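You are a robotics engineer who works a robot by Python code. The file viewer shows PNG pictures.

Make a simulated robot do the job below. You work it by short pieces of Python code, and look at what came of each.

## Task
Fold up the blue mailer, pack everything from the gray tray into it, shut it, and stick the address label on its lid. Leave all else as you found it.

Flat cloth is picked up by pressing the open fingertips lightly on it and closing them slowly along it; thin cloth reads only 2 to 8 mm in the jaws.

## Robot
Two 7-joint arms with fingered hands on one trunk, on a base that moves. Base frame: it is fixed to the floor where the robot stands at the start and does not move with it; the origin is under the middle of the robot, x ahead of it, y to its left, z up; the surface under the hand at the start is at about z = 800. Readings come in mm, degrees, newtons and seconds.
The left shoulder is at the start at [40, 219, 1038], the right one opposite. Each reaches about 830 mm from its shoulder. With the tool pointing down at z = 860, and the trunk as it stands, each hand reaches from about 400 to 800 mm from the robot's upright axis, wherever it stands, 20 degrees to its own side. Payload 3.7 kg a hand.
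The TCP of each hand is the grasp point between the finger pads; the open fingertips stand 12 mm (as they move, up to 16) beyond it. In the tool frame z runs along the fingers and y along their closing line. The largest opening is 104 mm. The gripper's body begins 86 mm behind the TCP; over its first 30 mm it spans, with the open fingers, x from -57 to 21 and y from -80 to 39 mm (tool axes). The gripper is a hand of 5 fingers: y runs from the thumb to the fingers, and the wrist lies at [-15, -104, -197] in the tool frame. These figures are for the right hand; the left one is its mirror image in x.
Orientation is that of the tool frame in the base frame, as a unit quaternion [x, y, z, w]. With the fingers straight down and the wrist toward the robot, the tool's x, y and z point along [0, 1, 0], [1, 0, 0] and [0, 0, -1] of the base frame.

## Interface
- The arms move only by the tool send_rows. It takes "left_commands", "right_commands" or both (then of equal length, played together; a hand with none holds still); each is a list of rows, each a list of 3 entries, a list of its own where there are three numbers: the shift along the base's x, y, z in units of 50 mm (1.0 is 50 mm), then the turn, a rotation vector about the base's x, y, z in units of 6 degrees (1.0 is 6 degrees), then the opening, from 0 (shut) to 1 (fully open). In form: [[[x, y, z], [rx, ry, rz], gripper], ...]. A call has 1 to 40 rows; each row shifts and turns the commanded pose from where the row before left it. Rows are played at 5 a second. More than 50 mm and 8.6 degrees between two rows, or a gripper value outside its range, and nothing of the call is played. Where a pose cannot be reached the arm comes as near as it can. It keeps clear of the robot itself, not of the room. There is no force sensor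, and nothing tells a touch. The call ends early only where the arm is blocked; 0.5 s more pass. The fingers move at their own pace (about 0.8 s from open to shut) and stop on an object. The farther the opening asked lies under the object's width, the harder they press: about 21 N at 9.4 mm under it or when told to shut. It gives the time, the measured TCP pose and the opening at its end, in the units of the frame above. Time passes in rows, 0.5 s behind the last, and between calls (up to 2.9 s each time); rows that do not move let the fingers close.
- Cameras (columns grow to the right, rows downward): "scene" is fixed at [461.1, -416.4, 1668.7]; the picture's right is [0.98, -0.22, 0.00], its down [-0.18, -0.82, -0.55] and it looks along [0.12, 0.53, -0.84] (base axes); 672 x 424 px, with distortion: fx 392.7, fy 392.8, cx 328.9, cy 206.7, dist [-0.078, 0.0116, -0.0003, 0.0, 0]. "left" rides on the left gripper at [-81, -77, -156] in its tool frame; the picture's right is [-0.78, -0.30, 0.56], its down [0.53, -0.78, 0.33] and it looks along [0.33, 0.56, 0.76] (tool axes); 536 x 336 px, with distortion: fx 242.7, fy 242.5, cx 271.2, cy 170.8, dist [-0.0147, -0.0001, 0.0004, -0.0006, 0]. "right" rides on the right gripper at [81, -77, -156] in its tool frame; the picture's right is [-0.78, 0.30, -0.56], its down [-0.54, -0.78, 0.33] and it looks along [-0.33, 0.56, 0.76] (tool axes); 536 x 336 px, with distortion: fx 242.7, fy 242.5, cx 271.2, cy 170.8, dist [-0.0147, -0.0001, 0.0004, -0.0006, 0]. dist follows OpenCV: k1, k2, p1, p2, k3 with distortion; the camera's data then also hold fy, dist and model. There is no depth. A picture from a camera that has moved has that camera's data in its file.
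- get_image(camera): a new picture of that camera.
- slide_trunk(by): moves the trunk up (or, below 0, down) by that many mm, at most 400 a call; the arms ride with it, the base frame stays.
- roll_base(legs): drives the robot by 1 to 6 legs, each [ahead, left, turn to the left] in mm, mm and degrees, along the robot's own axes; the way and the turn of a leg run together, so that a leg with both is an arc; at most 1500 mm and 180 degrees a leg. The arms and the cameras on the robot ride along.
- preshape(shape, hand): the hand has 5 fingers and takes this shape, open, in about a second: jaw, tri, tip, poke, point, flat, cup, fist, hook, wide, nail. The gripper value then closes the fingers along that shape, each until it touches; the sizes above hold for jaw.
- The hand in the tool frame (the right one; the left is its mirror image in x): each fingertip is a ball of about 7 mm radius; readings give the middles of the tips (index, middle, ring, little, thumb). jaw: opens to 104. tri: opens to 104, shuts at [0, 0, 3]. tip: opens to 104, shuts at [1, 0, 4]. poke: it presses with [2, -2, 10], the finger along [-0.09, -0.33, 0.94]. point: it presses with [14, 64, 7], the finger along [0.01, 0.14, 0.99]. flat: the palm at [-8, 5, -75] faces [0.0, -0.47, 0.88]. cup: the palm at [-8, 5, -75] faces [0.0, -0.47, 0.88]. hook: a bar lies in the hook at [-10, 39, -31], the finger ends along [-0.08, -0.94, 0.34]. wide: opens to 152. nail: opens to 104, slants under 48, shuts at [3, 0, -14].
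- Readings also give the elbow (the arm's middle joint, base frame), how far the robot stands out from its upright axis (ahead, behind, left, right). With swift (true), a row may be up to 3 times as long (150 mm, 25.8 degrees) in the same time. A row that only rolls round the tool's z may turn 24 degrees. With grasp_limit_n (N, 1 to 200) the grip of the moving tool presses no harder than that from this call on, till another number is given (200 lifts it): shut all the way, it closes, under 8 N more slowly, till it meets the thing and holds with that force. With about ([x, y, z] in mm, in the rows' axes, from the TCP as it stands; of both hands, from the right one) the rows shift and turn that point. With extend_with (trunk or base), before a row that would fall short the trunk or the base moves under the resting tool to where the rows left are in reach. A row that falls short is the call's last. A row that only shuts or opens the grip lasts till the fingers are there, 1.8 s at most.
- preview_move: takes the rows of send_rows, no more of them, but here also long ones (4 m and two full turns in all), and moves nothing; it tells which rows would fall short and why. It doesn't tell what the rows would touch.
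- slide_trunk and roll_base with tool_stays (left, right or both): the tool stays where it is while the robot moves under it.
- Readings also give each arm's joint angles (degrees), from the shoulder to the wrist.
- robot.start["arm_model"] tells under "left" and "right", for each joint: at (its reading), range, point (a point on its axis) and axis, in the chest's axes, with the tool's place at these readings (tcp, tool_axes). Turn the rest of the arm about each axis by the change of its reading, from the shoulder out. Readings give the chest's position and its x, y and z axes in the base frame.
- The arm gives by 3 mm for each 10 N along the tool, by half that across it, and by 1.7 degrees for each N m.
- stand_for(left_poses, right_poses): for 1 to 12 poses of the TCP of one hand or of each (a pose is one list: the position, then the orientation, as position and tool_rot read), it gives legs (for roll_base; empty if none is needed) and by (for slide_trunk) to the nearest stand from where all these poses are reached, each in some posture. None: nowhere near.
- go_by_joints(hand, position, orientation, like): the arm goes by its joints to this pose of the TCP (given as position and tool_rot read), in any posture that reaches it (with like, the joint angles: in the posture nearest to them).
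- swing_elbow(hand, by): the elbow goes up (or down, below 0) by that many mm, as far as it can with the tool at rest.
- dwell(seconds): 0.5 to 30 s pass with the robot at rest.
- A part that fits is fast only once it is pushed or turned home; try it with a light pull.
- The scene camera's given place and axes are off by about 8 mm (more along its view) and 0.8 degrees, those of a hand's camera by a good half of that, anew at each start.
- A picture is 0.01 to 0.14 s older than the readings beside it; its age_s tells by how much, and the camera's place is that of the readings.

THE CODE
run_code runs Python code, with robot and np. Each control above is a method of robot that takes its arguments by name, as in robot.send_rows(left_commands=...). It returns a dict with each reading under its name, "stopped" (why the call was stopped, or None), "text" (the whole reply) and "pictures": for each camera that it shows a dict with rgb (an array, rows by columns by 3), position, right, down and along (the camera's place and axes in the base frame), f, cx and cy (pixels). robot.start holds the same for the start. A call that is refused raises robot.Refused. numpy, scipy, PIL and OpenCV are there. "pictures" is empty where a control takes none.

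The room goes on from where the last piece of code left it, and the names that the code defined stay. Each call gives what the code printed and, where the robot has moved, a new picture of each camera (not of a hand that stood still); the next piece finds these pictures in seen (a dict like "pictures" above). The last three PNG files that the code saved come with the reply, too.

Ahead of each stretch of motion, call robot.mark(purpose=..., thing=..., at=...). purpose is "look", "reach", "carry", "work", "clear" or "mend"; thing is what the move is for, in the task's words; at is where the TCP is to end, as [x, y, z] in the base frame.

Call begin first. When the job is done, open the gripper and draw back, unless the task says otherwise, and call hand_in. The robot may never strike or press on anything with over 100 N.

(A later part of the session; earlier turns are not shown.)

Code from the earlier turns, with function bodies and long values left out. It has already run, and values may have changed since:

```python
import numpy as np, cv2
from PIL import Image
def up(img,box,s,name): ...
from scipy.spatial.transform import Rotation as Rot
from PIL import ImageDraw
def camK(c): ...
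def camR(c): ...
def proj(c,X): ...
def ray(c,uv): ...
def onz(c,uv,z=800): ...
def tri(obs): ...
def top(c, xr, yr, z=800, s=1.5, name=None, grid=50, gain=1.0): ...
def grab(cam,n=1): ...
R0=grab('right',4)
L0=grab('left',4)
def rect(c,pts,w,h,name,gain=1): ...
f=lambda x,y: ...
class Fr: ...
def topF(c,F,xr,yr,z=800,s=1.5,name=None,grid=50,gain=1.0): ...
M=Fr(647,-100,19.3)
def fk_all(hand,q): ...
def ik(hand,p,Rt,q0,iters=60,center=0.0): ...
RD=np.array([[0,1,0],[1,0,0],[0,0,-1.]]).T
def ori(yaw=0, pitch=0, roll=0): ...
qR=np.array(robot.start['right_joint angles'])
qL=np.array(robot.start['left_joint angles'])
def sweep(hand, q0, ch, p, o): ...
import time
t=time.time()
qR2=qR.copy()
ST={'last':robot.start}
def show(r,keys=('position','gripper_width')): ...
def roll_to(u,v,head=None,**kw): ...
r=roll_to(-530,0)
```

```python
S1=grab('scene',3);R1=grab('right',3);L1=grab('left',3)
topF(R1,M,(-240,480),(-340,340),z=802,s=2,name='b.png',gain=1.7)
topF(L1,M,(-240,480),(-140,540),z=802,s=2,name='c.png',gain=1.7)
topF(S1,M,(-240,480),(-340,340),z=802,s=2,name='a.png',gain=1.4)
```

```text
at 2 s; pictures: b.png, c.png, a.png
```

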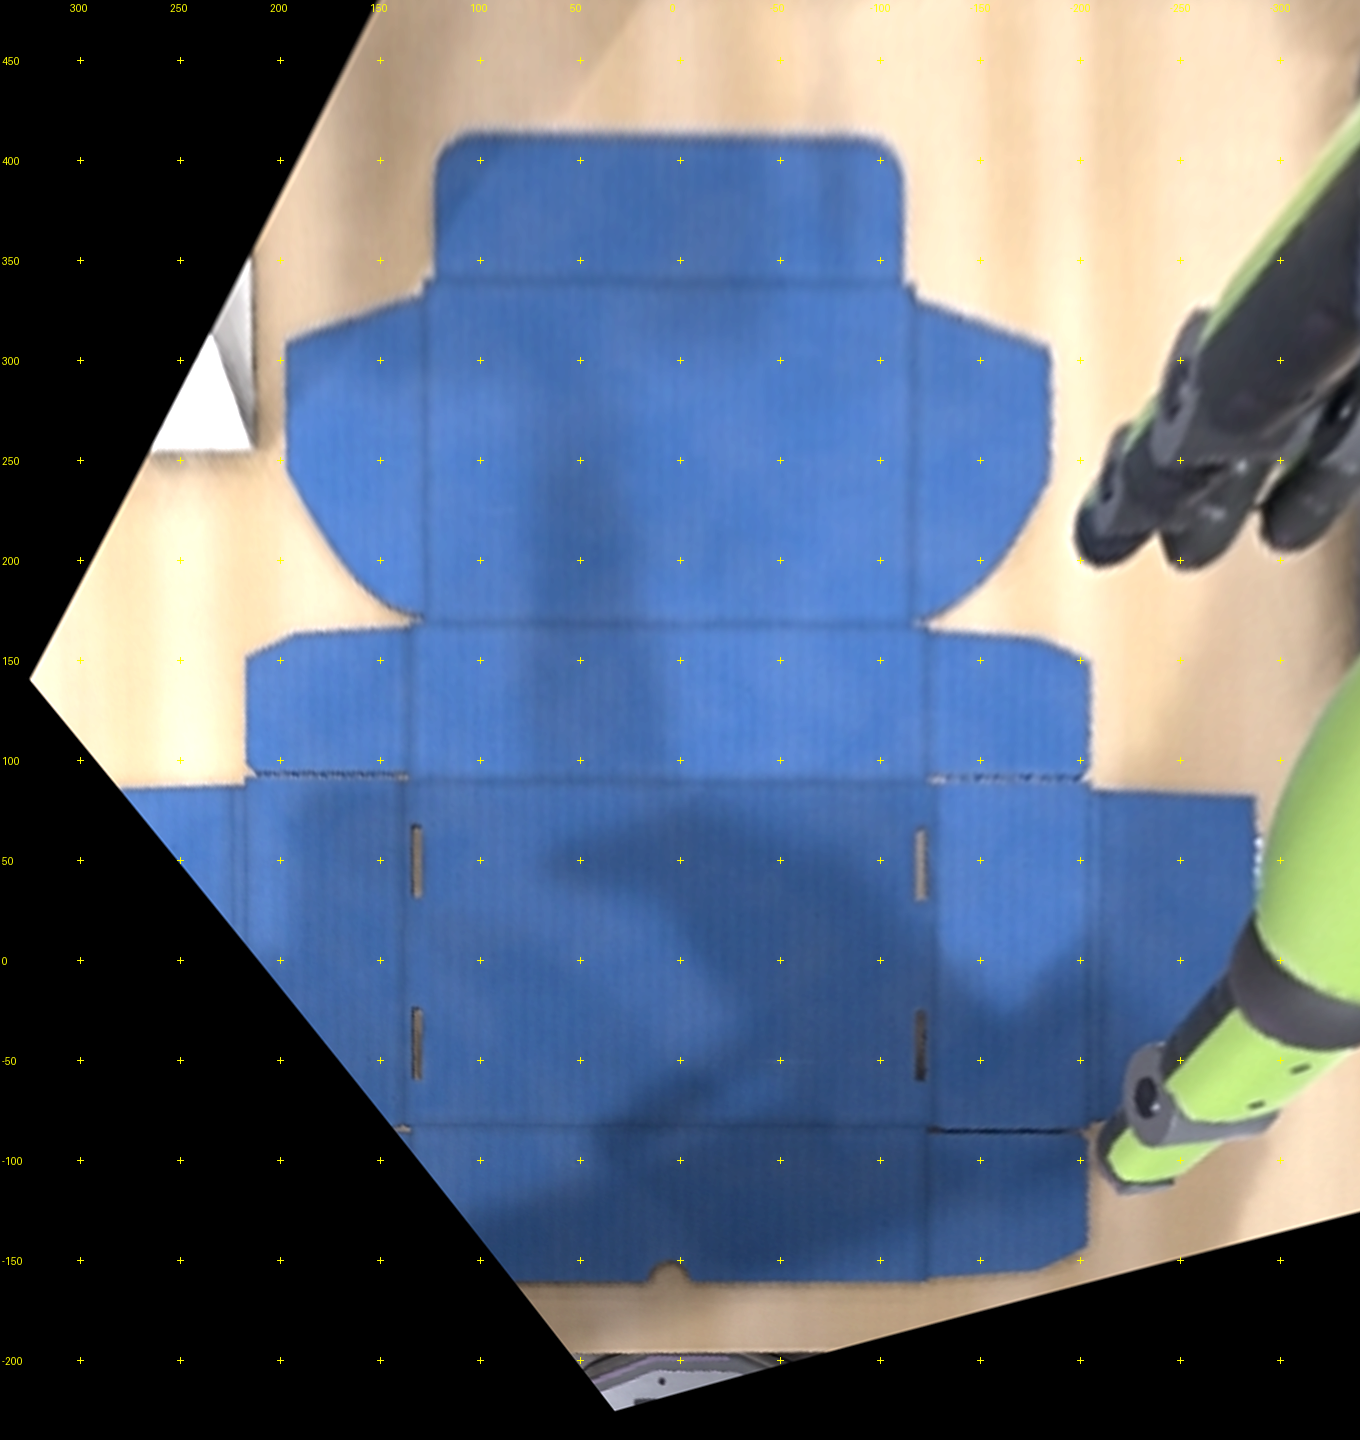

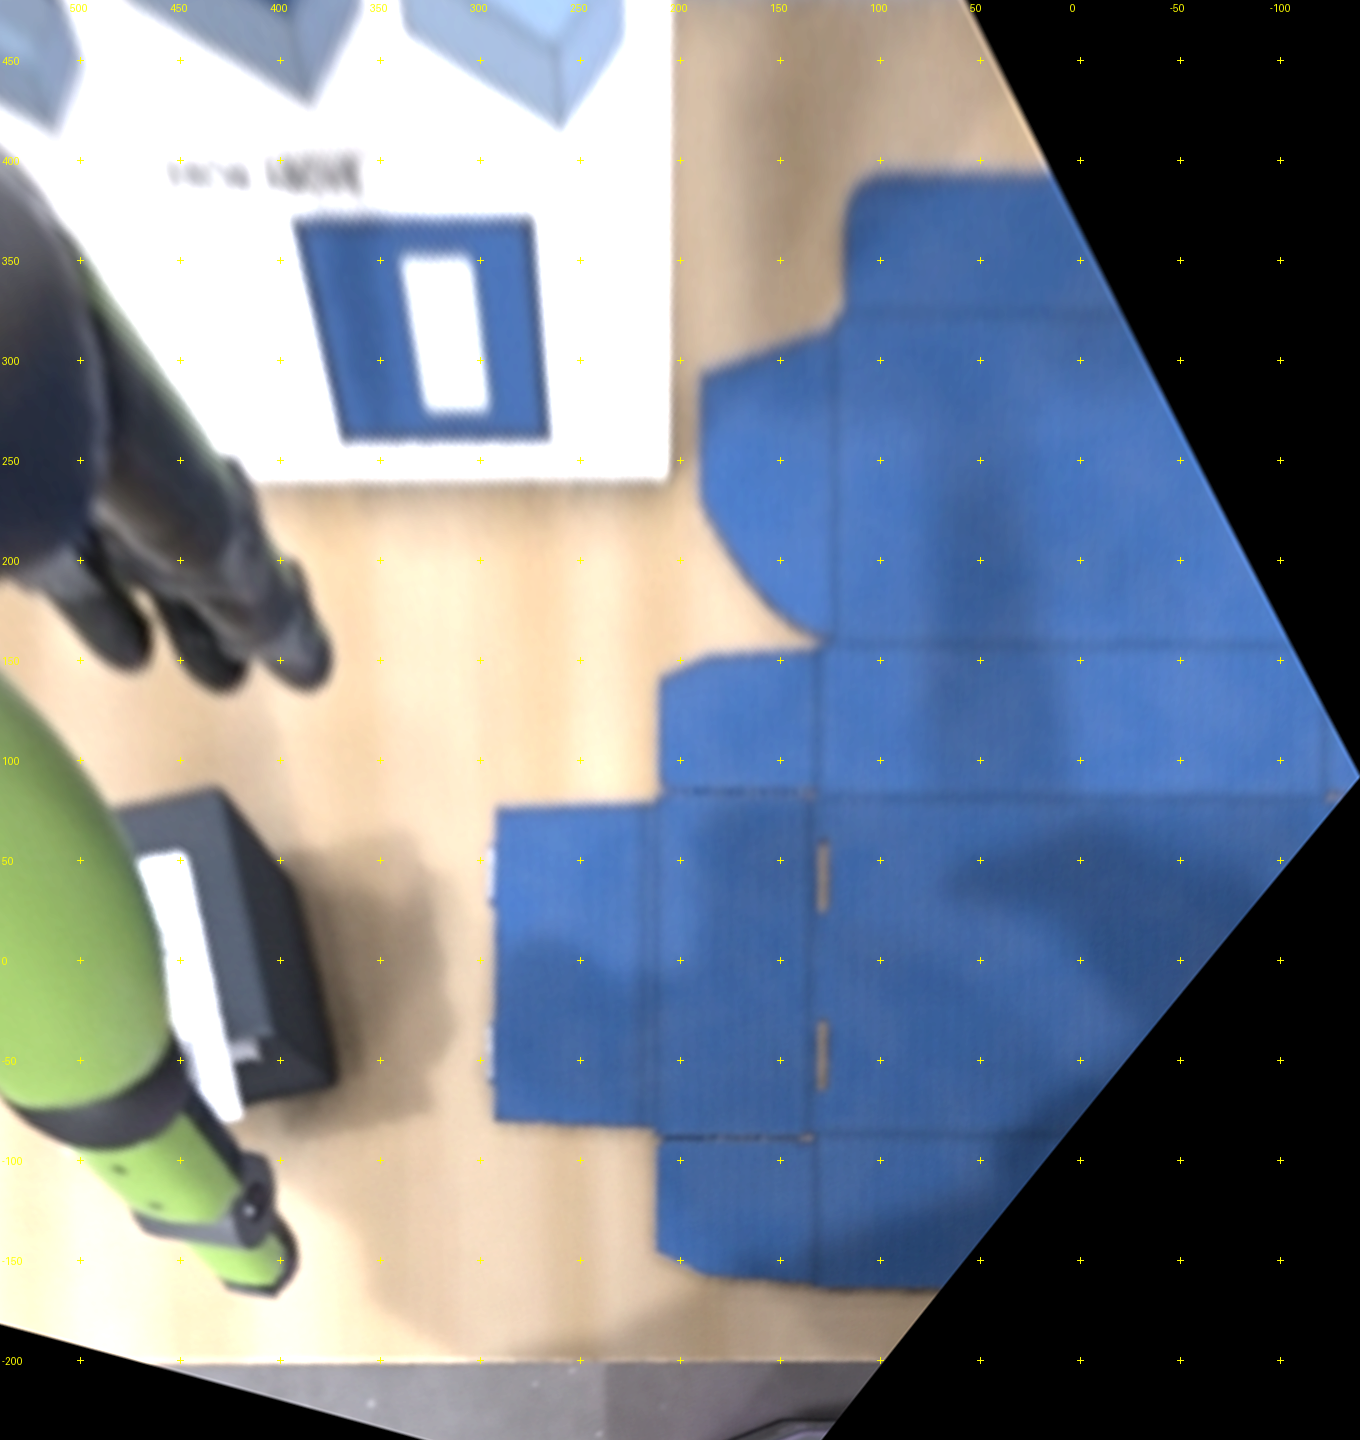

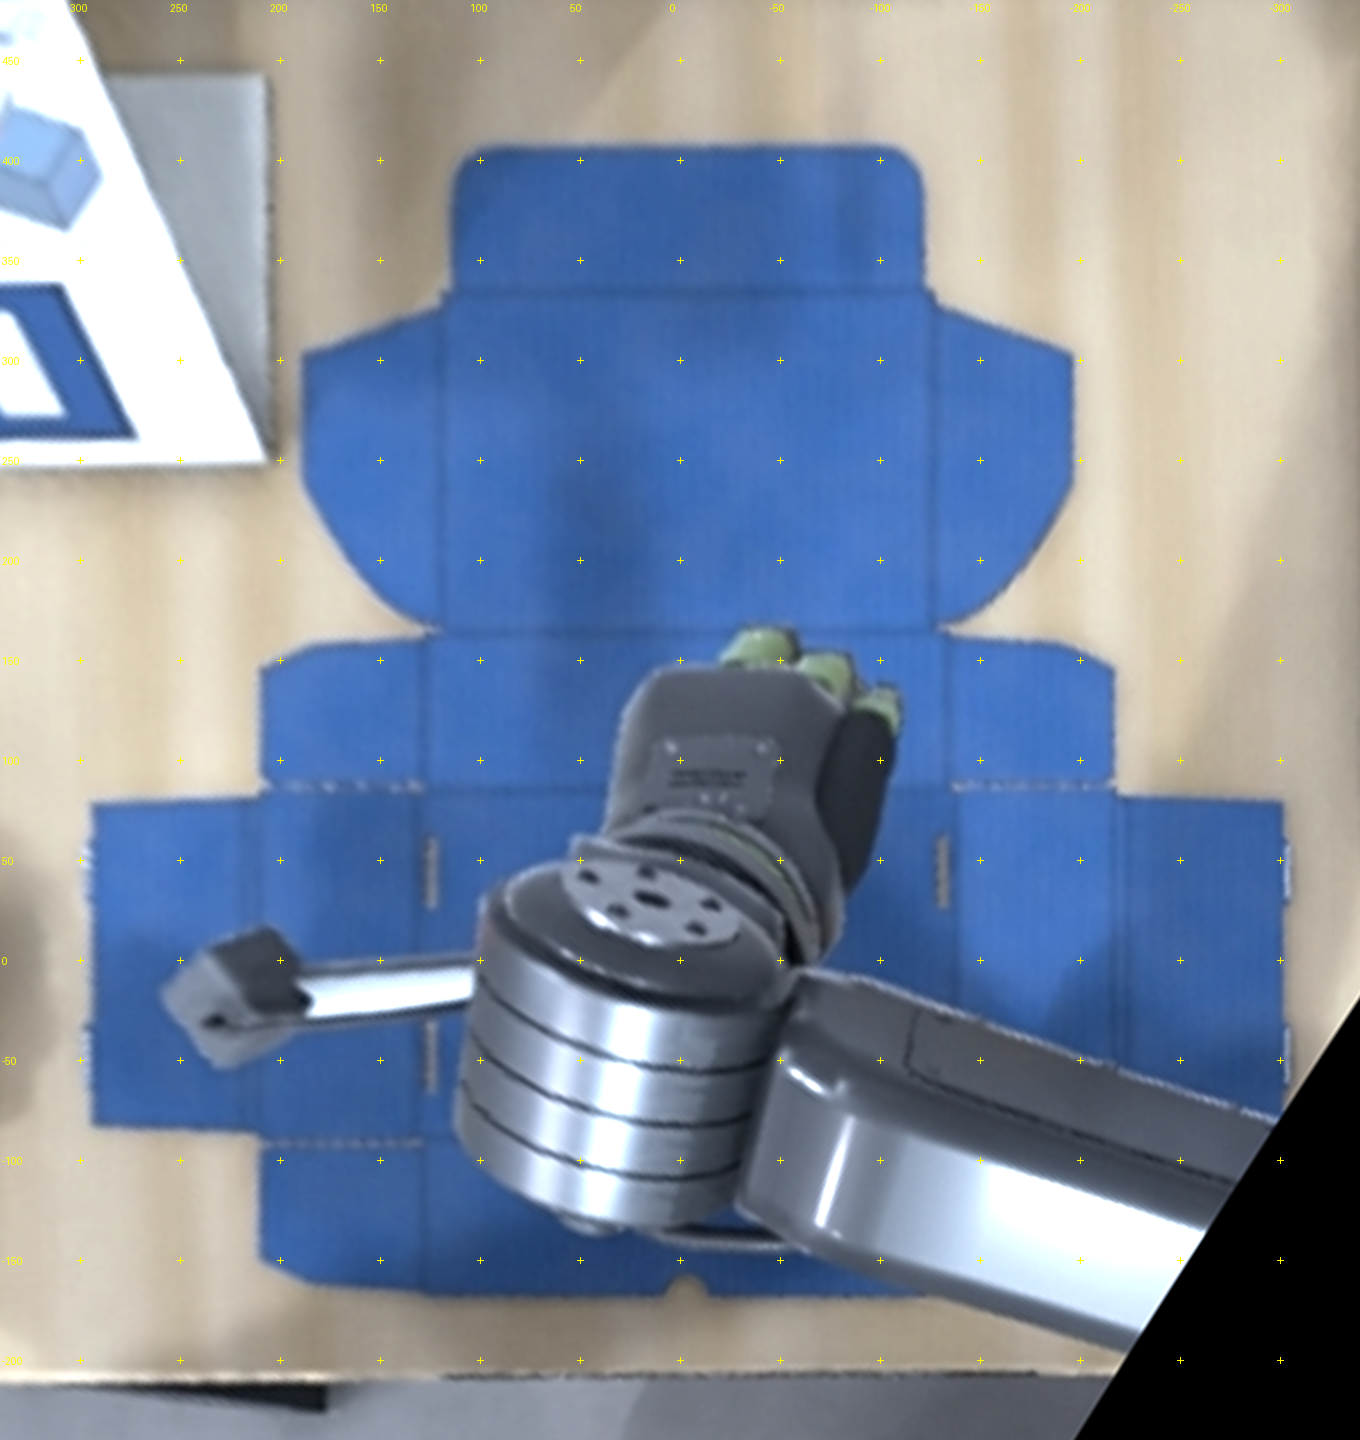

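```python
from scipy.optimize import least_squares
M0=Fr(647,-100,19.3)
def rp(c,vmax,d,F=M0,umax=480,s=2,z=802):
    return {k:proj(c,F.w([umax-p[1]/s,vmax-p[0]/s,z])) for k,p in d.items()}
OBS=[('scene',S1,rp(S1,340,dict(dL=(302,354),dR=(1074,354),sLB=(432,872),sRB=(942,872),sLF=(432,1058),sRF=(942,1057),iLB=(92,803),iLF=(92,1126),iRB=(1283,801),n=(686,1273),eLB=(261,667),eRB=(1115,667),eLF=(261,1260),eRF=(1115,1258)))),
('right',R0,rp(R0,340,dict(dL=(296,345),dR=(1064,345),sLB=(423,864),sLF=(423,1047),sRF=(926,1049),iLB=(88,793),iLF=(88,1116),n=(673,1264),eLB=(254,660),eLF=(254,1249)))),
('right',R1,rp(R1,340,dict(dL=(286,343),dR=(1052,347),sLB=(416,860),sLF=(417,1043),sRB=(921,864),sRF=(920,1045),iRB=(1256,797),n=(669,1261),eLB=(246,658),eRB=(1092,661),eRF=(1088,1247)))),
('left',L0,rp(L0,540,dict(dL=(697,376),sLB=(819,877),sLF=(818,1055),iLB=(491,809),iLF=(489,1122),eLB=(654,681),eLF=(652,1251)))),
('left',L1,rp(L1,540,dict(dL=(701,376),sLB=(823,876),sLF=(822,1055),iLB=(497,807),iLF=(495,1120),eLB=(659,679),eLF=(657,1251))))]
CAL={k:np.zeros(6) for k in ('scene','left','right')}
def fix(c,name,cal=None):
    if c.get('fixed') and cal is None: return c
    p=CAL[name] if cal is None else cal
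    R=camR(c); c2=dict(c); c2['position']=np.array(c['position'])+R.T@p[:3]
    R2=Rot.from_rotvec(np.radians(p[3:])).as_matrix()@R
    c2['right'],c2['down'],c2['along']=R2; c2['fixed']=True; return c2
def tmpl(g):
    du,dv,su,sv,iu,iv,n,eu,ev=g
    T={'dL':(du,dv),'dR':(du,-dv),'n':(n,0)}
    for a,sa in (('L',1),('R',-1)):
        for b,sb in (('B',1),('F',-1)):
            T['s'+a+b]=(sb*su,sa*sv);T['i'+a+b]=(sb*iu,sa*iv);T['e'+a+b]=(sb*eu,sa*ev)
    return T
def res(x,OBS):
    cal={'scene':x[0:6],'left':x[6:12],'right':x[12:18]}
    F=Fr(*x[18:21]);z=x[21];T=tmpl(x[22:31]);r=[]
    for i,(n,c,d) in enumerate(OBS):
        c2=fix(c,n,cal[n]); o=x[31+3*i:34+3*i]; c2['position']=c2['position']+o
        for k,uv in d.items(): r+=list((proj(c2,F.w([*T[k],z]))-uv)/0.4)
        r+=list(o/(0.01 if n=='scene' else 0.7))
    r+=list(x[0:6]/[5,5,8,.5,.5,.5])+list(x[6:12]/[2.5,2.5,4,.35,.35,.35])+list(x[12:18]/[2.5,2.5,4,.35,.35,.35])+[(z-802)/4]
    return np.array(r)
def BA(OBS):
    x0=np.r_[np.zeros(18),647,-100,19.3,802,305,192,46,127,81,296,-155,148,212,np.zeros(3*len(OBS))]
    s=least_squares(res,x0,args=(OBS,)); x=s.x
    sd=np.sqrt(np.diag(np.linalg.inv(s.jac.T@s.jac)))
    print('cost',s.cost,len(s.fun));print(x[:18].reshape(3,6).round(2));print(x[18:22].round(2),sd[18:22].round(2));print(x[22:31].round(1))
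    CAL['scene'],CAL['left'],CAL['right']=x[0:6],x[6:12],x[12:18]
    return x
x=BA(OBS)
def dots(c,pts,name,box=None,s=3,lines=(),gain=1.0):
    h,w=c['rgb'].shape[:2]; box=box or (0,0,w,h); x0,y0,x1,y1=box
    im=Image.fromarray(np.clip(c['rgb'][y0:y1,x0:x1]*float(gain),0,255).astype(np.uint8)).resize((int((x1-x0)*s),int((y1-y0)*s)),Image.LANCZOS); d=ImageDraw.Draw(im)
    f=lambda uv:((uv[0]-x0+.5)*s,(uv[1]-y0+.5)*s)
    for p in pts:
        uv=proj(c,p[:3])
        if np.isnan(uv).any(): continue
        u,v=f(uv); rr=3 if len(p)==3 else p[3]*c['f']/np.linalg.norm(np.array(p[:3])-c['position'])*s
        d.ellipse([u-rr,v-rr,u+rr,v+rr],outline=(255,0,0))
    for L in lines:
        L=np.array(L,float); Q=np.vstack([np.linspace(L[i],L[i+1],6) for i in range(len(L)-1)]); uv=proj(c,Q)
        for i in range(len(uv)-1):
            if not np.isnan(uv[i:i+2]).any(): d.line([f(uv[i]),f(uv[i+1])],fill=(255,255,0))
    if name: im.save(name)
    return im
def tips(h,r=None):
    r=r or ST['last']; return Rot.from_quat(r[h+'_tool_rot']).apply(r[h+'_fingertips'])+r[h+'_position']
dots(fix(R1,'right'),[[*p,7] for p in tips('right')],'a.png',(200,110,360,330),5,gain=1.6)
dots(fix(L1,'left'),[[*p,7] for p in tips('left')],'b.png',(190,110,350,330),5,gain=1.6)
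```

```text
cost 17.80316426553322 132
[[-1.470e+00  1.070e+00  1.904e+01 -1.000e-01  4.000e-02  1.000e-02]
 [-2.350e+00  6.000e-01 -7.160e+00  2.300e-01  1.600e-01  1.500e-01]
 [-4.700e-01  6.000e-01  1.190e+00  4.300e-01  1.600e-01  4.400e-01]]
[643.91 -97.87  19.33 800.22] [1.72 1.77 0.18 2.44]
[ 300.1  189.6   45.3  125.6   79.8  292.7 -153.   145.7  210. ]
at 2 s; pictures: a.png, b.png
```

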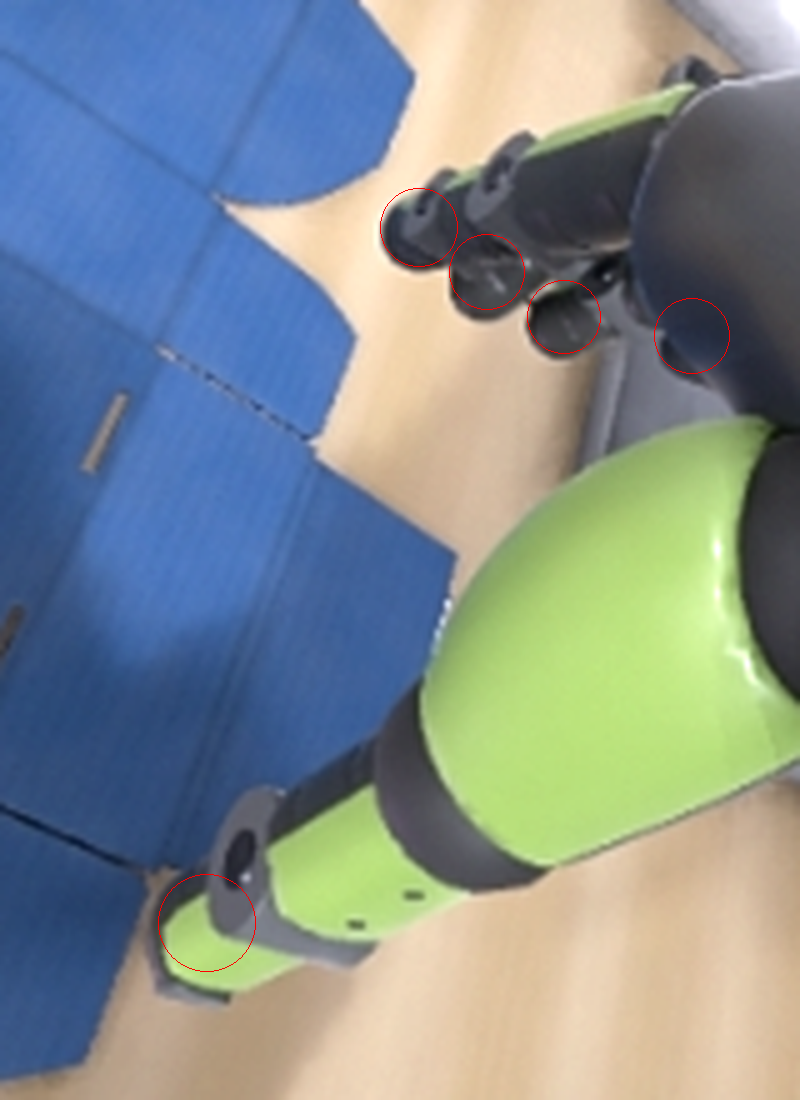

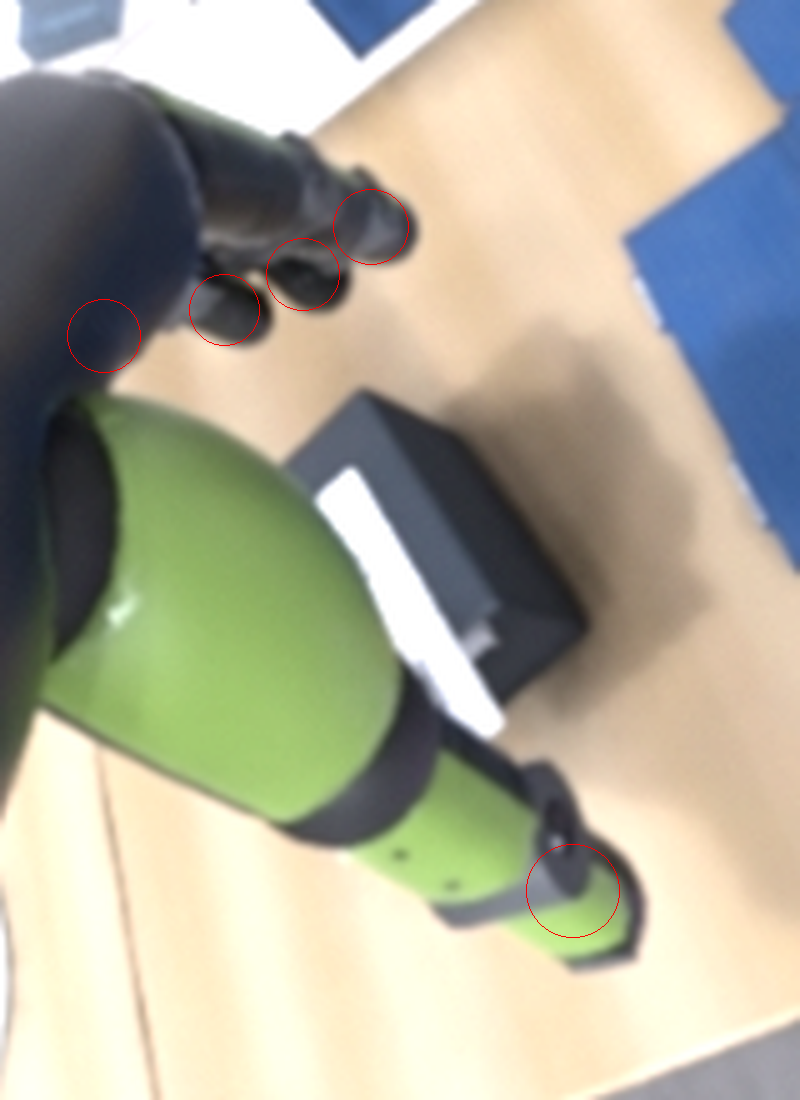

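```python
M=Fr(644,-98,19.33); W=Fr(644,-98,19.33)   # W stays fixed as the table frame
def Rw(o): return M.R@(ori(*o) if len(np.shape(o))==1 else o)
def quat(o): return Rot.from_matrix(Rw(o)).as_quat().tolist()
CMD={}
def sync(h,grip=None):
    r=ST['last']; g=CMD[h][2] if (grip is None and h in CMD) else (1.0 if grip is None else grip)
    CMD[h]=[M.l(r[h+'_position']),M.R.T@Rot.from_quat(r[h+'_tool_rot']).as_matrix(),g]
sync('left');sync('right')
robot.mark(purpose='reach',thing='front wall of the blue mailer',at=M.w([-140,-90,930]).round().tolist())
r=robot.preshape(shape='nail',hand='right');show(r);print(r['right_fingertips'])
r=robot.go_by_joints(hand='right',position=M.w([-140,-90,940]).tolist(),orientation=quat((5,0)),like=[90,22,-92,120,55,-90,90]);show(r)
CMD['right']=[np.array([-140,-90,940.]),ori(5,0),1.0]
print(r['text'])
```

```text
t 3.2 stopped None base [143.7, -282.1, 19.1] chest [143.8, -279.5, 1036.2]
  left M [-119.3  285.  1074.7] w 103.7 jaw q [93, 60, -42, 114, 82, -112, 45]
  right M [ -62.7  -99.8 1065.6] w 99.2 nail q [122, 33, -86, 103, -94, 92, -110]
[[-0.9, 58.1, 3.0], [-9.2, -2.6, -46.0], [-24.9, -6.7, -49.8], [-37.9, -9.6, -55.6], [-0.2, -59.6, 1.7]]
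t 8.6 stopped None base [143.7, -282.1, 19.1] chest [143.4, -280.2, 1034.6]
  left M [-119.1  284.9 1074.7] w 103.7 jaw q [93, 60, -42, 114, 82, -113, 45]
  right M [-139.9  -90.4  941. ] w 98.9 nail q [100, 37, -78, 130, 71, -97, 85]
time_s: 8.6
left_position: [437.3, 131.4, 1074.7]
left_tool_rot: [0.581, 0.814, -0.001, 0.0]
left_gripper_width: 103.7
left_shape: jaw
left_fingertips: [[-6.0, 58.3, 3.4], [11.2, 59.2, 4.0], [28.3, 60.4, 0.3], [43.2, 56.4, -18.4], [-0.3, -58.8, 2.3]]
left_joint angles: [93.4, 60.2, -41.9, 113.9, 81.9, -112.6, 45.3]
left_elbow: [179.6, 247.5, 1063.0]
right_position: [541.9, -229.6, 941.0]
right_tool_rot: [0.541, 0.841, -0.001, 0.002]
right_gripper_width: 98.9
right_shape: nail
right_fingertips: [[0.2, 58.8, 2.1], [-9.1, -4.3, -46.8], [-25.1, -8.5, -54.7], [-36.3, -8.7, -61.2], [0.4, -59.7, 2.3]]
right_joint angles: [100.5, 37.1, -77.6, 130.3, 71.3, -96.9, 84.7]
right_elbow: [552.1, -557.6, 1085.5]
trunk travel left (down, up): [-275.0, 196.0]
robot x, y, heading: [143.7, -282.1, 19.1]
stands out: [488.0, 410.0, 567.0, 461.0]
chest position: [143.4, -280.2, 1034.6]
chest axes: [[0.9455, 0.3257, -0.0012], [-0.3257, 0.9455, -0.0009], [0.0008, 0.0012, 1.0]]
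at 9 s; pictures: scene, right
```

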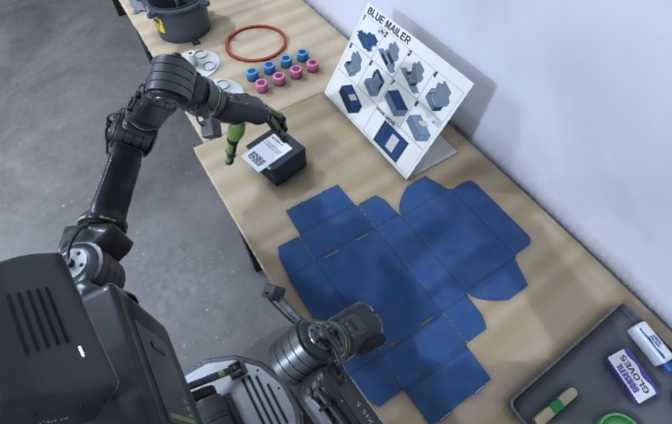

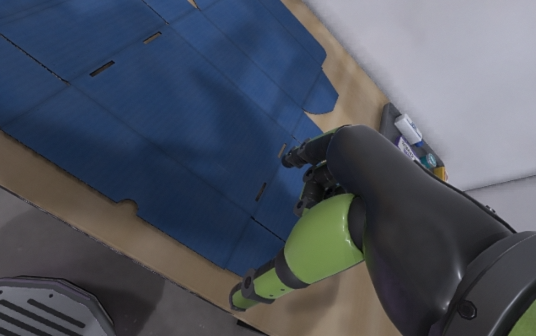

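```python
from scipy.spatial.transform import Slerp
def Rm(o): return ori(*o) if len(np.shape(o))==1 else np.array(o)
def plan(h,wps,step=40,ang=7.5):
    # wps: (pos, ori, grip[, n]); None keeps the value
    p,R,g=CMD[h]; out=[]
    for w in wps:
        p2=p if w[0] is None else np.array(w[0],float); R2=R if w[1] is None else Rm(w[1]); g2=g if w[2] is None else w[2]
        rv=Rot.from_matrix(R2@R.T).as_rotvec()
        n=max(1,int(np.ceil(np.linalg.norm(p2-p)/step)),int(np.ceil(np.degrees(np.linalg.norm(rv))/ang)))
        if len(w)>3: n=max(w[3],int(np.ceil(np.linalg.norm(p2-p)/49)),int(np.ceil(np.degrees(np.linalg.norm(rv))/8.5)))
        for i in range(1,n+1):
            s=i/n; out.append((p+(p2-p)*s,Rot.from_rotvec(rv*s).as_matrix()@R,g+(g2-g)*s))
        p,R,g=p2,R2,g2
    return out
def rows(h,seq):
    p,R,g=CMD[h]; out=[]
    for p2,R2,g2 in seq:
        out.append([(M.R@(p2-p)/50).tolist(),(M.R@np.degrees(Rot.from_matrix(R2@R.T).as_rotvec())/6).tolist(),float(np.clip(g2,0,1))]); p,R=p2,R2
    return out
def seqs(L,R,**kw):
    S={}
    if L: S['left']=plan('left',L,**kw)
    if R: S['right']=plan('right',R,**kw)
    n=max(len(s) for s in S.values())
    for h in S: S[h]+= [S[h][-1]]*(n-len(S[h]))
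    return S,n
def err(h):
    r=ST['last']; p,R,g=CMD[h]
    return (M.l(r[h+'_position'])-p).round(1), np.degrees(Rot.from_matrix(M.R.T@Rot.from_quat(r[h+'_tool_rot']).as_matrix()@R.T).as_rotvec()).round(1)
def go(L=None,R=None,step=40,ang=7.5,**kw):
    S,n=seqs(L,R,step=step,ang=ang)
    for i in range(0,n,40):
        a={h+'_commands':rows(h,S[h][i:i+40]) for h in S}
        r=robot.send_rows(**a,**kw)
        for h in S: CMD[h]=list(S[h][i:i+40][-1])
        if r['stopped']: break
    show(r)
    for h in S: print('  err',h,*err(h),'tips',M.l(tips(h))[[0,1,4]].round(1).tolist())
    if r['stopped']: print(r['text'])
    return r
def pv(L=None,R=None,step=40,ang=7.5):
    S,n=seqs(L,R,step=step,ang=ang)
    r=robot.preview_move(**{h+'_commands':rows(h,S[h][:40]) for h in S}); print(n,r['text'][:900])
def mark(p,t,at): robot.mark(purpose=p,thing=t,at=M.w(at).round().tolist())
R2=grab('right',3)
up(R2['rgb'],(0,100,300,336),4.5,'a.png')
Lw=[((35,70,850),(-65,0),1.0)]
Rw_=[((-150,-90,835),(5,0),0.38,8)]
pv(Lw,Rw_)
```

```text
9 every row is in reach
left fingertips at the last pose, as now bent (base frame): [[690.0, -68.0, 847.0], [703.0, -57.0, 846.0], [716.0, -46.0, 850.0], [725.0, -33.0, 869.0], [613.0, 20.0, 848.0]]
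right fingertips at the last pose, as now bent (base frame): [[585.0, -209.0, 833.0], [532.0, -242.0, 882.0], [535.0, -259.0, 890.0], [540.0, -269.0, 896.0], [477.0, -257.0, 833.0]]
at 9 s; pictures: scene, a.png
```

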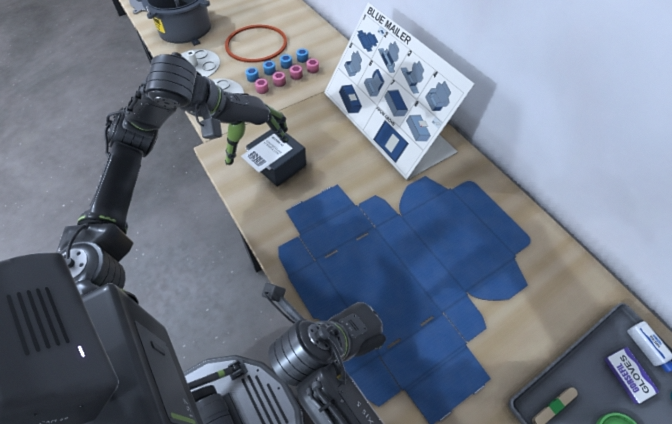

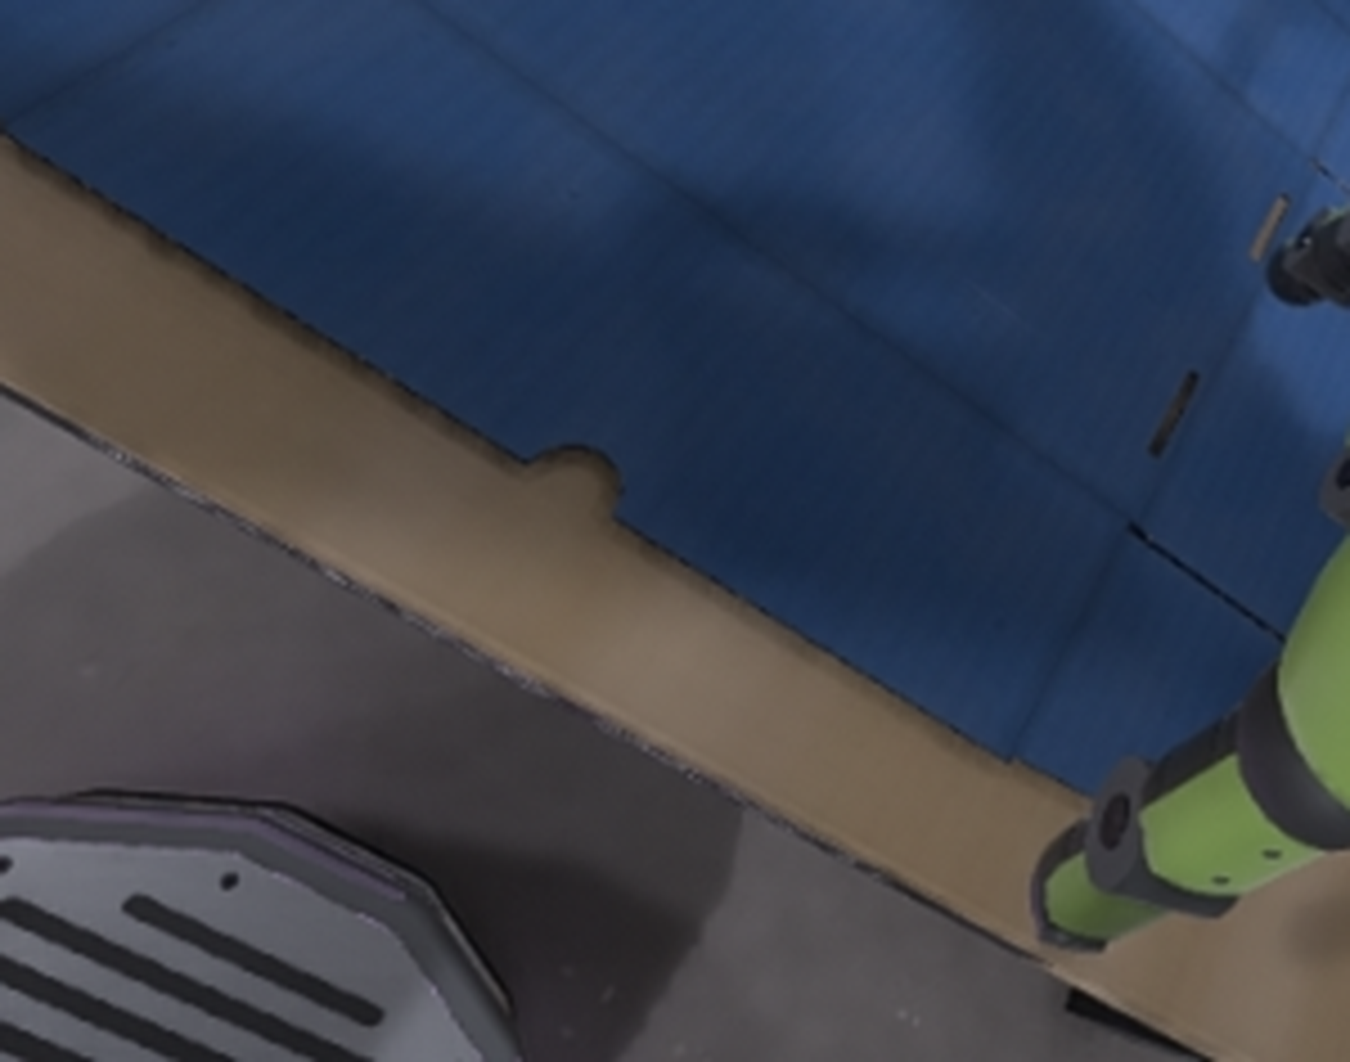

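```python
mark('reach','base and front wall of the blue mailer',[25,55,822])
r=go([((25,55,822),(-65,0),1.0,10)],[((-150,-90,825),(5,0),0.38,10)])
print(r['right_fingertips'],r['left_fingertips'])
R3=grab('right',3);L3=grab('left',3)
dots(fix(R3,'right'),[[*p,7] for p in tips('right')],'a.png',(180,110,380,300),6,gain=1.6)
topF(fix(R3,'right'),M,(-220,200),(-250,150),z=801,s=3,name='b.png',gain=1.7)
topF(fix(L3,'left'),M,(-220,200),(-200,200),z=801,s=3,name='c.png',gain=1.7)
```

```text
t 11.8 stopped None base [143.7, -282.1, 19.1] chest [145.3, -280.6, 1036.2]
  left M [ 22.6  54.9 823.1] w 103.6 jaw q [69, 29, -60, 83, 80, -71, -19]
  right M [-149.4  -90.2  823.3] w 40.1 nail q [87, 38, -90, 136, 50, -92, 92]
  err left [-2.4 -0.1  1.1] [-0.1 -0.1 -0. ] tips [[41.8, -0.5, 819.8], [57.8, 6.0, 819.3], [-2.4, 108.1, 820.6]]
  err right [ 0.6 -0.2 -1.7] [-0.1 -0.1  0.2] tips [[-122.6, -86.3, 837.2], [-152.9, -99.6, 870.1], [-177.3, -91.7, 838.3]]
[[1.5, 27.1, -13.9], [-9.1, -4.3, -46.8], [-24.8, -6.5, -54.7], [-36.0, -8.2, -61.6], [1.0, -27.9, -15.0]] [[-6.0, 58.3, 3.4], [11.2, 59.2, 4.0], [28.3, 60.4, 0.3], [43.2, 56.4, -18.4], [-0.3, -58.8, 2.3]]
at 12 s; pictures: scene, right, left, a.png, b.png, c.png
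```

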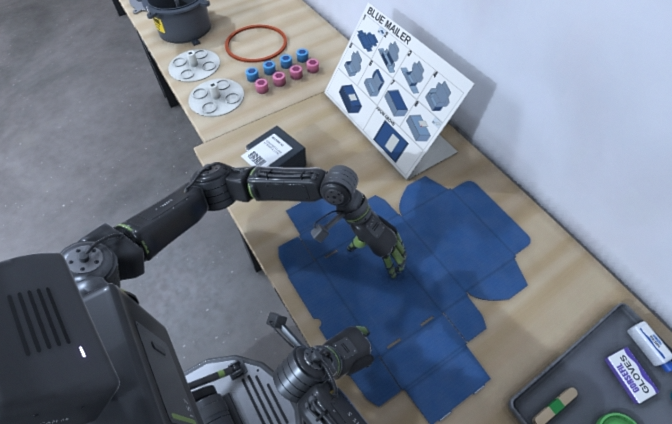

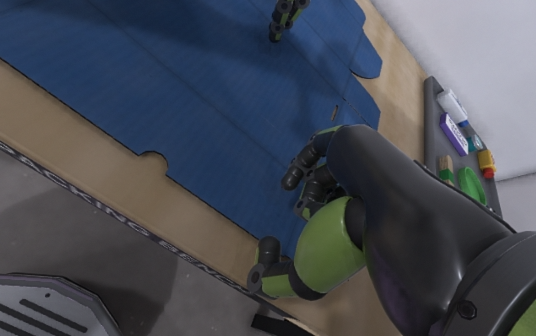

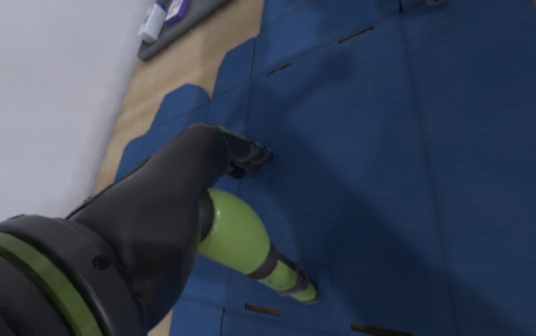

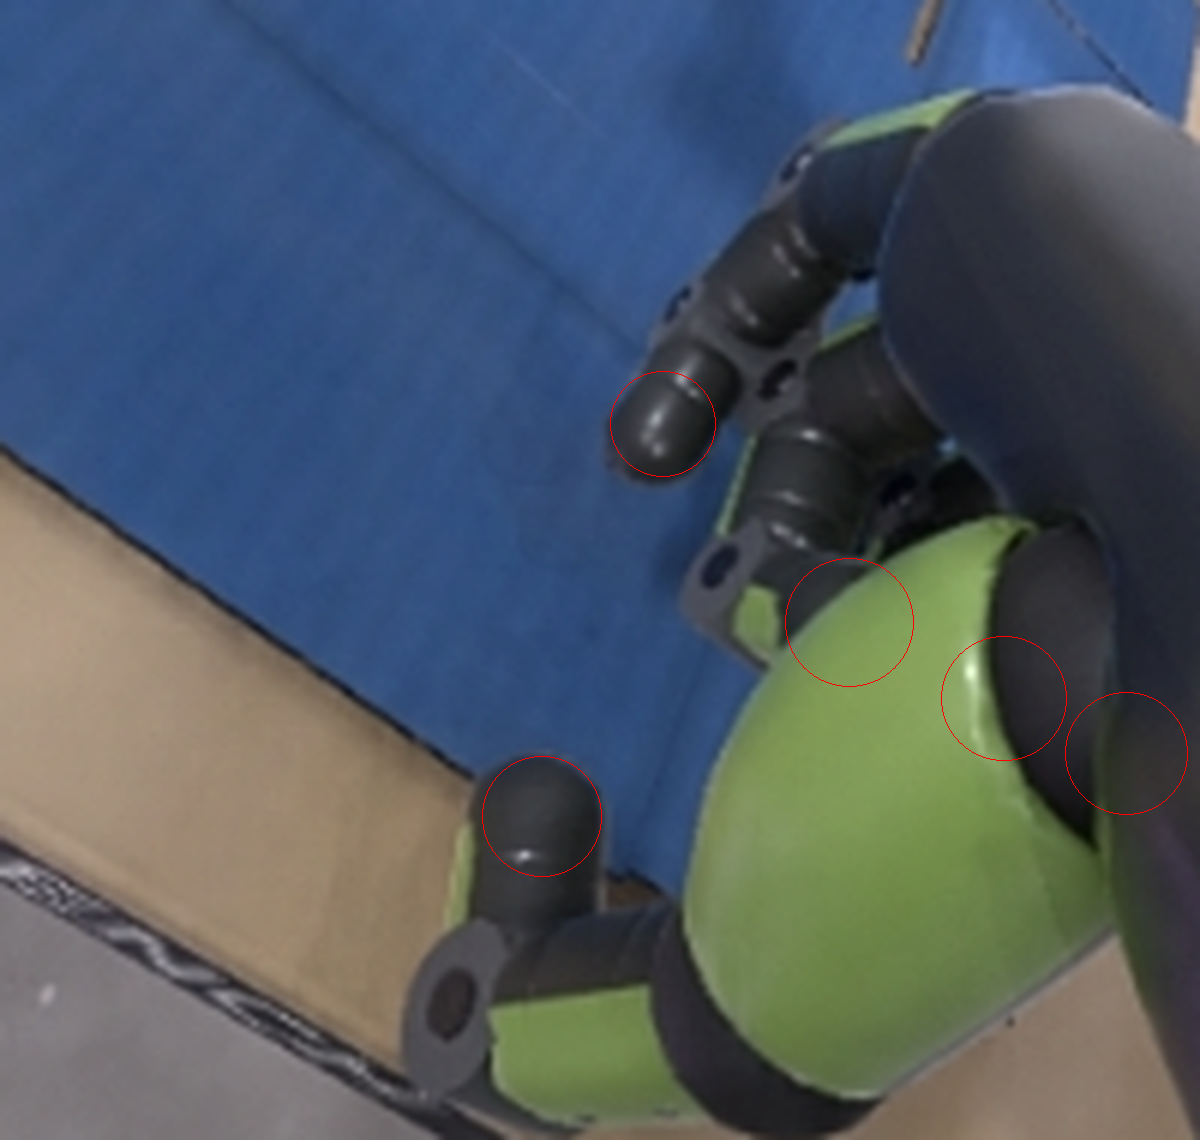

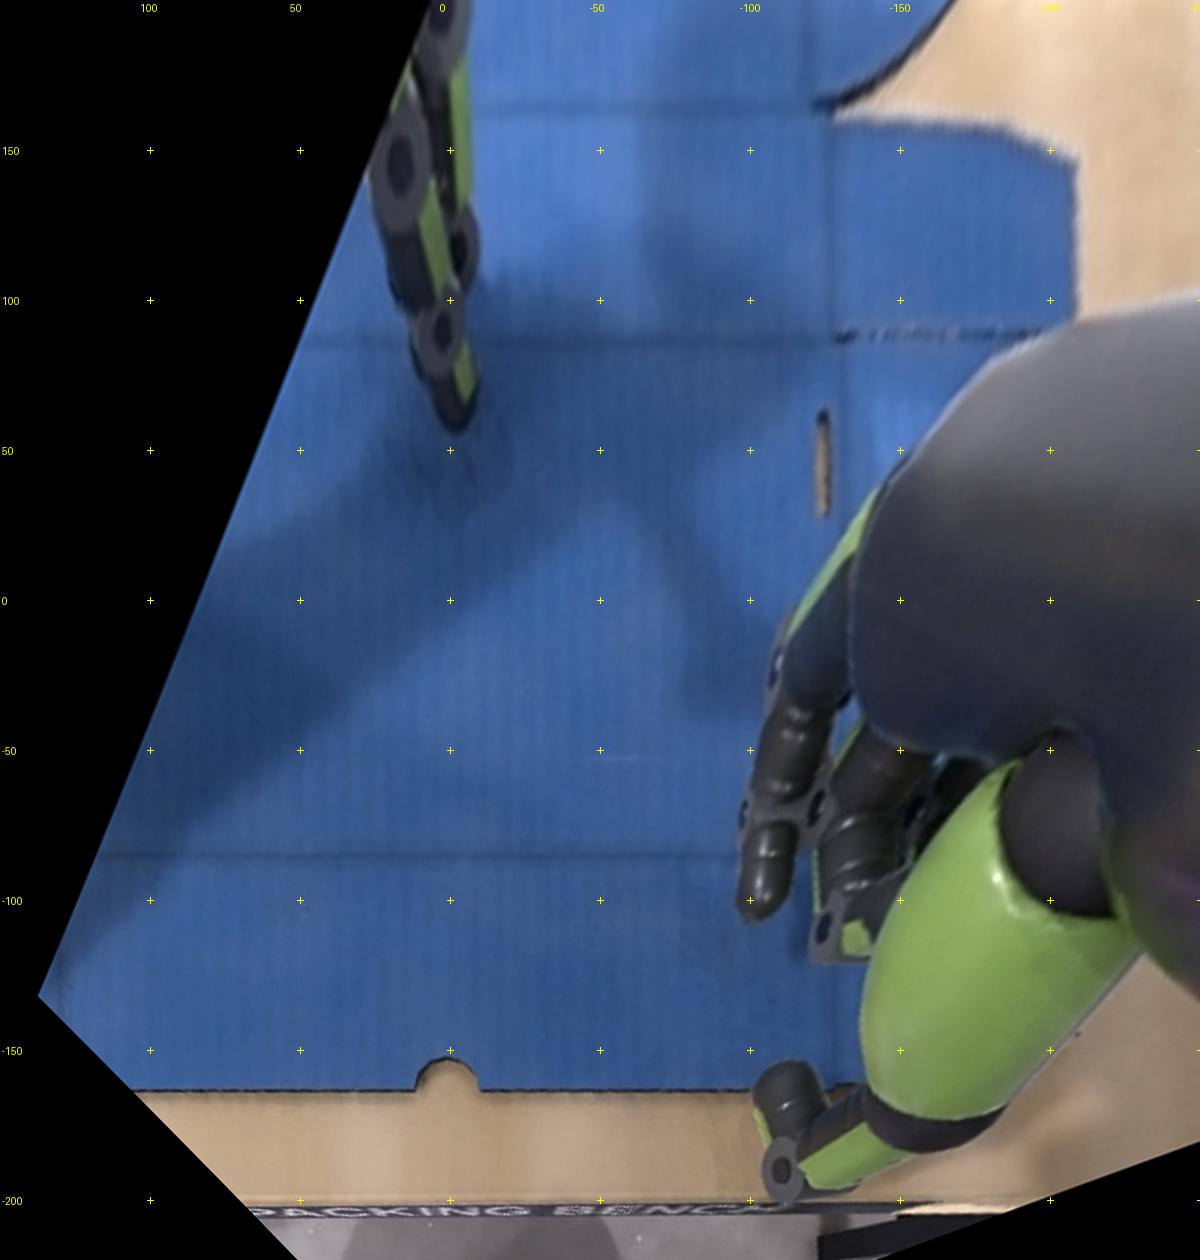

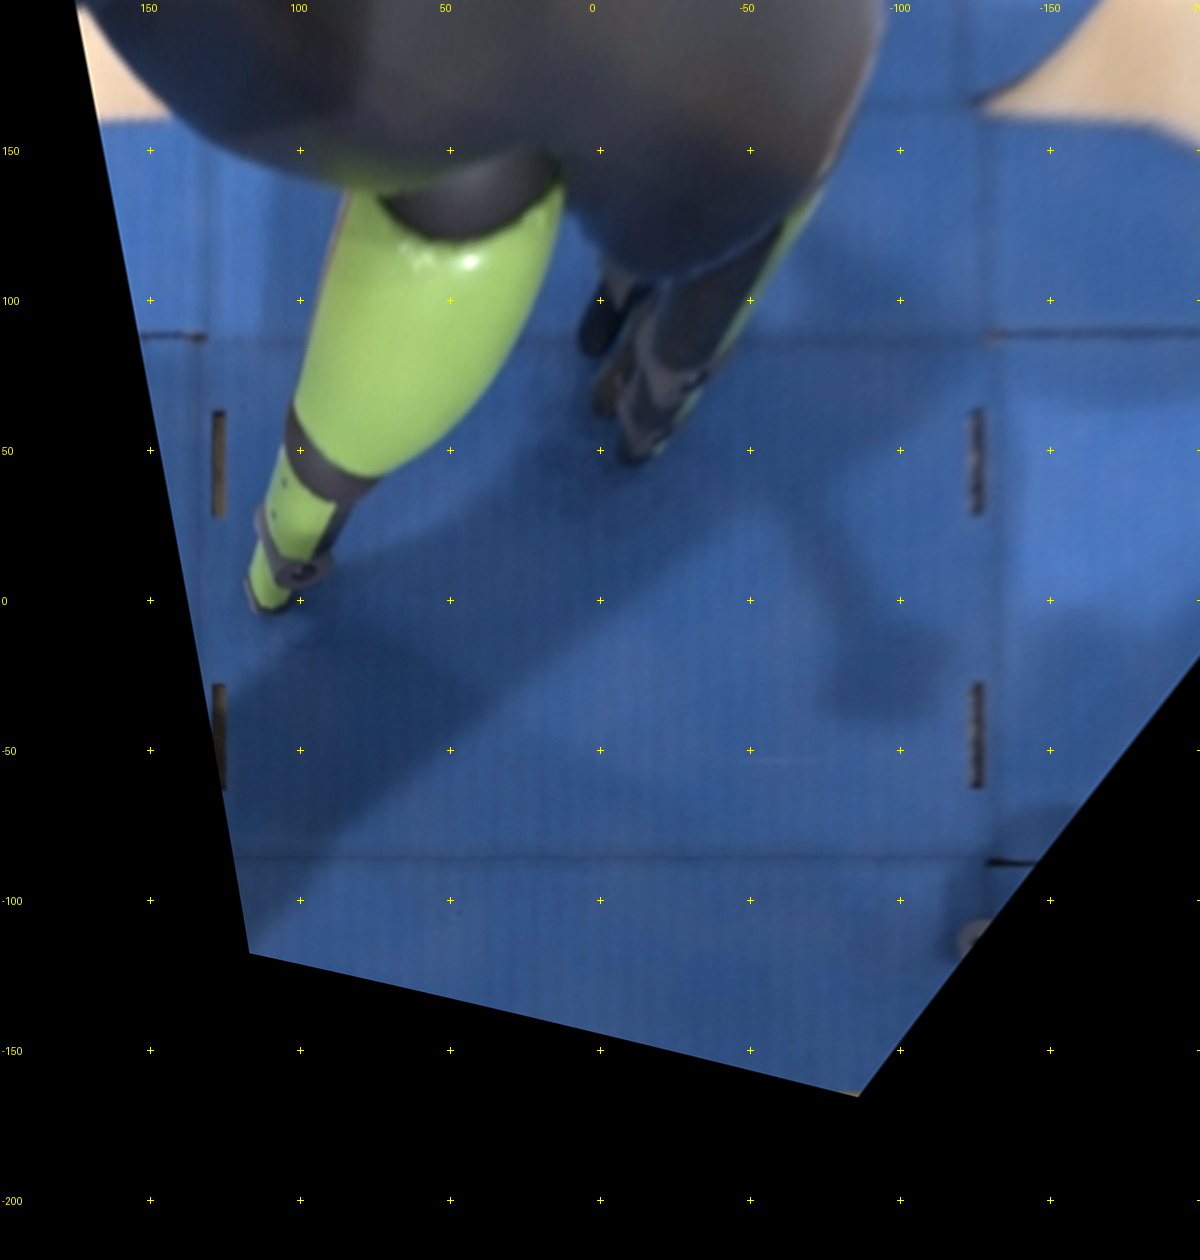

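```python
def tcp_for(pt,o,loc): return np.array(pt,float)-Rm(o)@np.array(loc,float)
TH=np.array([1.0,-27.9,-15.0])
mark('reach','base and front wall of the blue mailer',tcp_for([-177,-91,808],(5,6),TH))
r=go([((25,55,813),None,None,2),((25,55,809.5),None,None,2)],[(tcp_for([-177,-91,814],(5,6),TH),(5,6),None,2),(tcp_for([-177,-91,808.5],(5,6),TH),None,None,2)])
print(r['right_fingertips'],r['left_fingertips'])
R4=grab('right',3)
dots(fix(R4,'right'),[[*p,7] for p in tips('right')],'a.png',(180,130,340,310),6,gain=1.6)
```

```text
t 12.9 stopped None base [143.7, -282.1, 19.1] chest [143.0, -281.4, 1035.3]
  left M [ 24.1  54.5 814. ] w 103.0 jaw q [68, 29, -60, 82, 80, -70, -20]
  right M [-148.8  -89.2  796.2] w 40.1 nail q [82, 38, -96, 138, 35, -92, 96]
  err left [-0.9 -0.5  4.5] [-0.7 -0.5 -0. ] tips [[43.3, -0.9, 811.4], [57.6, 4.8, 810.3], [-1.0, 107.6, 810.9]]
  err right [-1.1  0.3 -0.3] [-0.   0.1  0.2] tips [[-123.5, -85.4, 812.8], [-157.0, -99.0, 842.3], [-178.1, -90.8, 808.3]]
[[1.5, 27.1, -13.9], [-9.1, -4.3, -46.8], [-24.8, -6.5, -54.7], [-36.0, -8.2, -61.6], [1.0, -27.9, -15.0]] [[-6.0, 58.3, 3.4], [9.4, 59.2, 4.6], [28.3, 60.4, 0.3], [43.2, 56.4, -18.4], [-0.3, -58.8, 2.3]]
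at 13 s; pictures: scene, right, left, a.png
```

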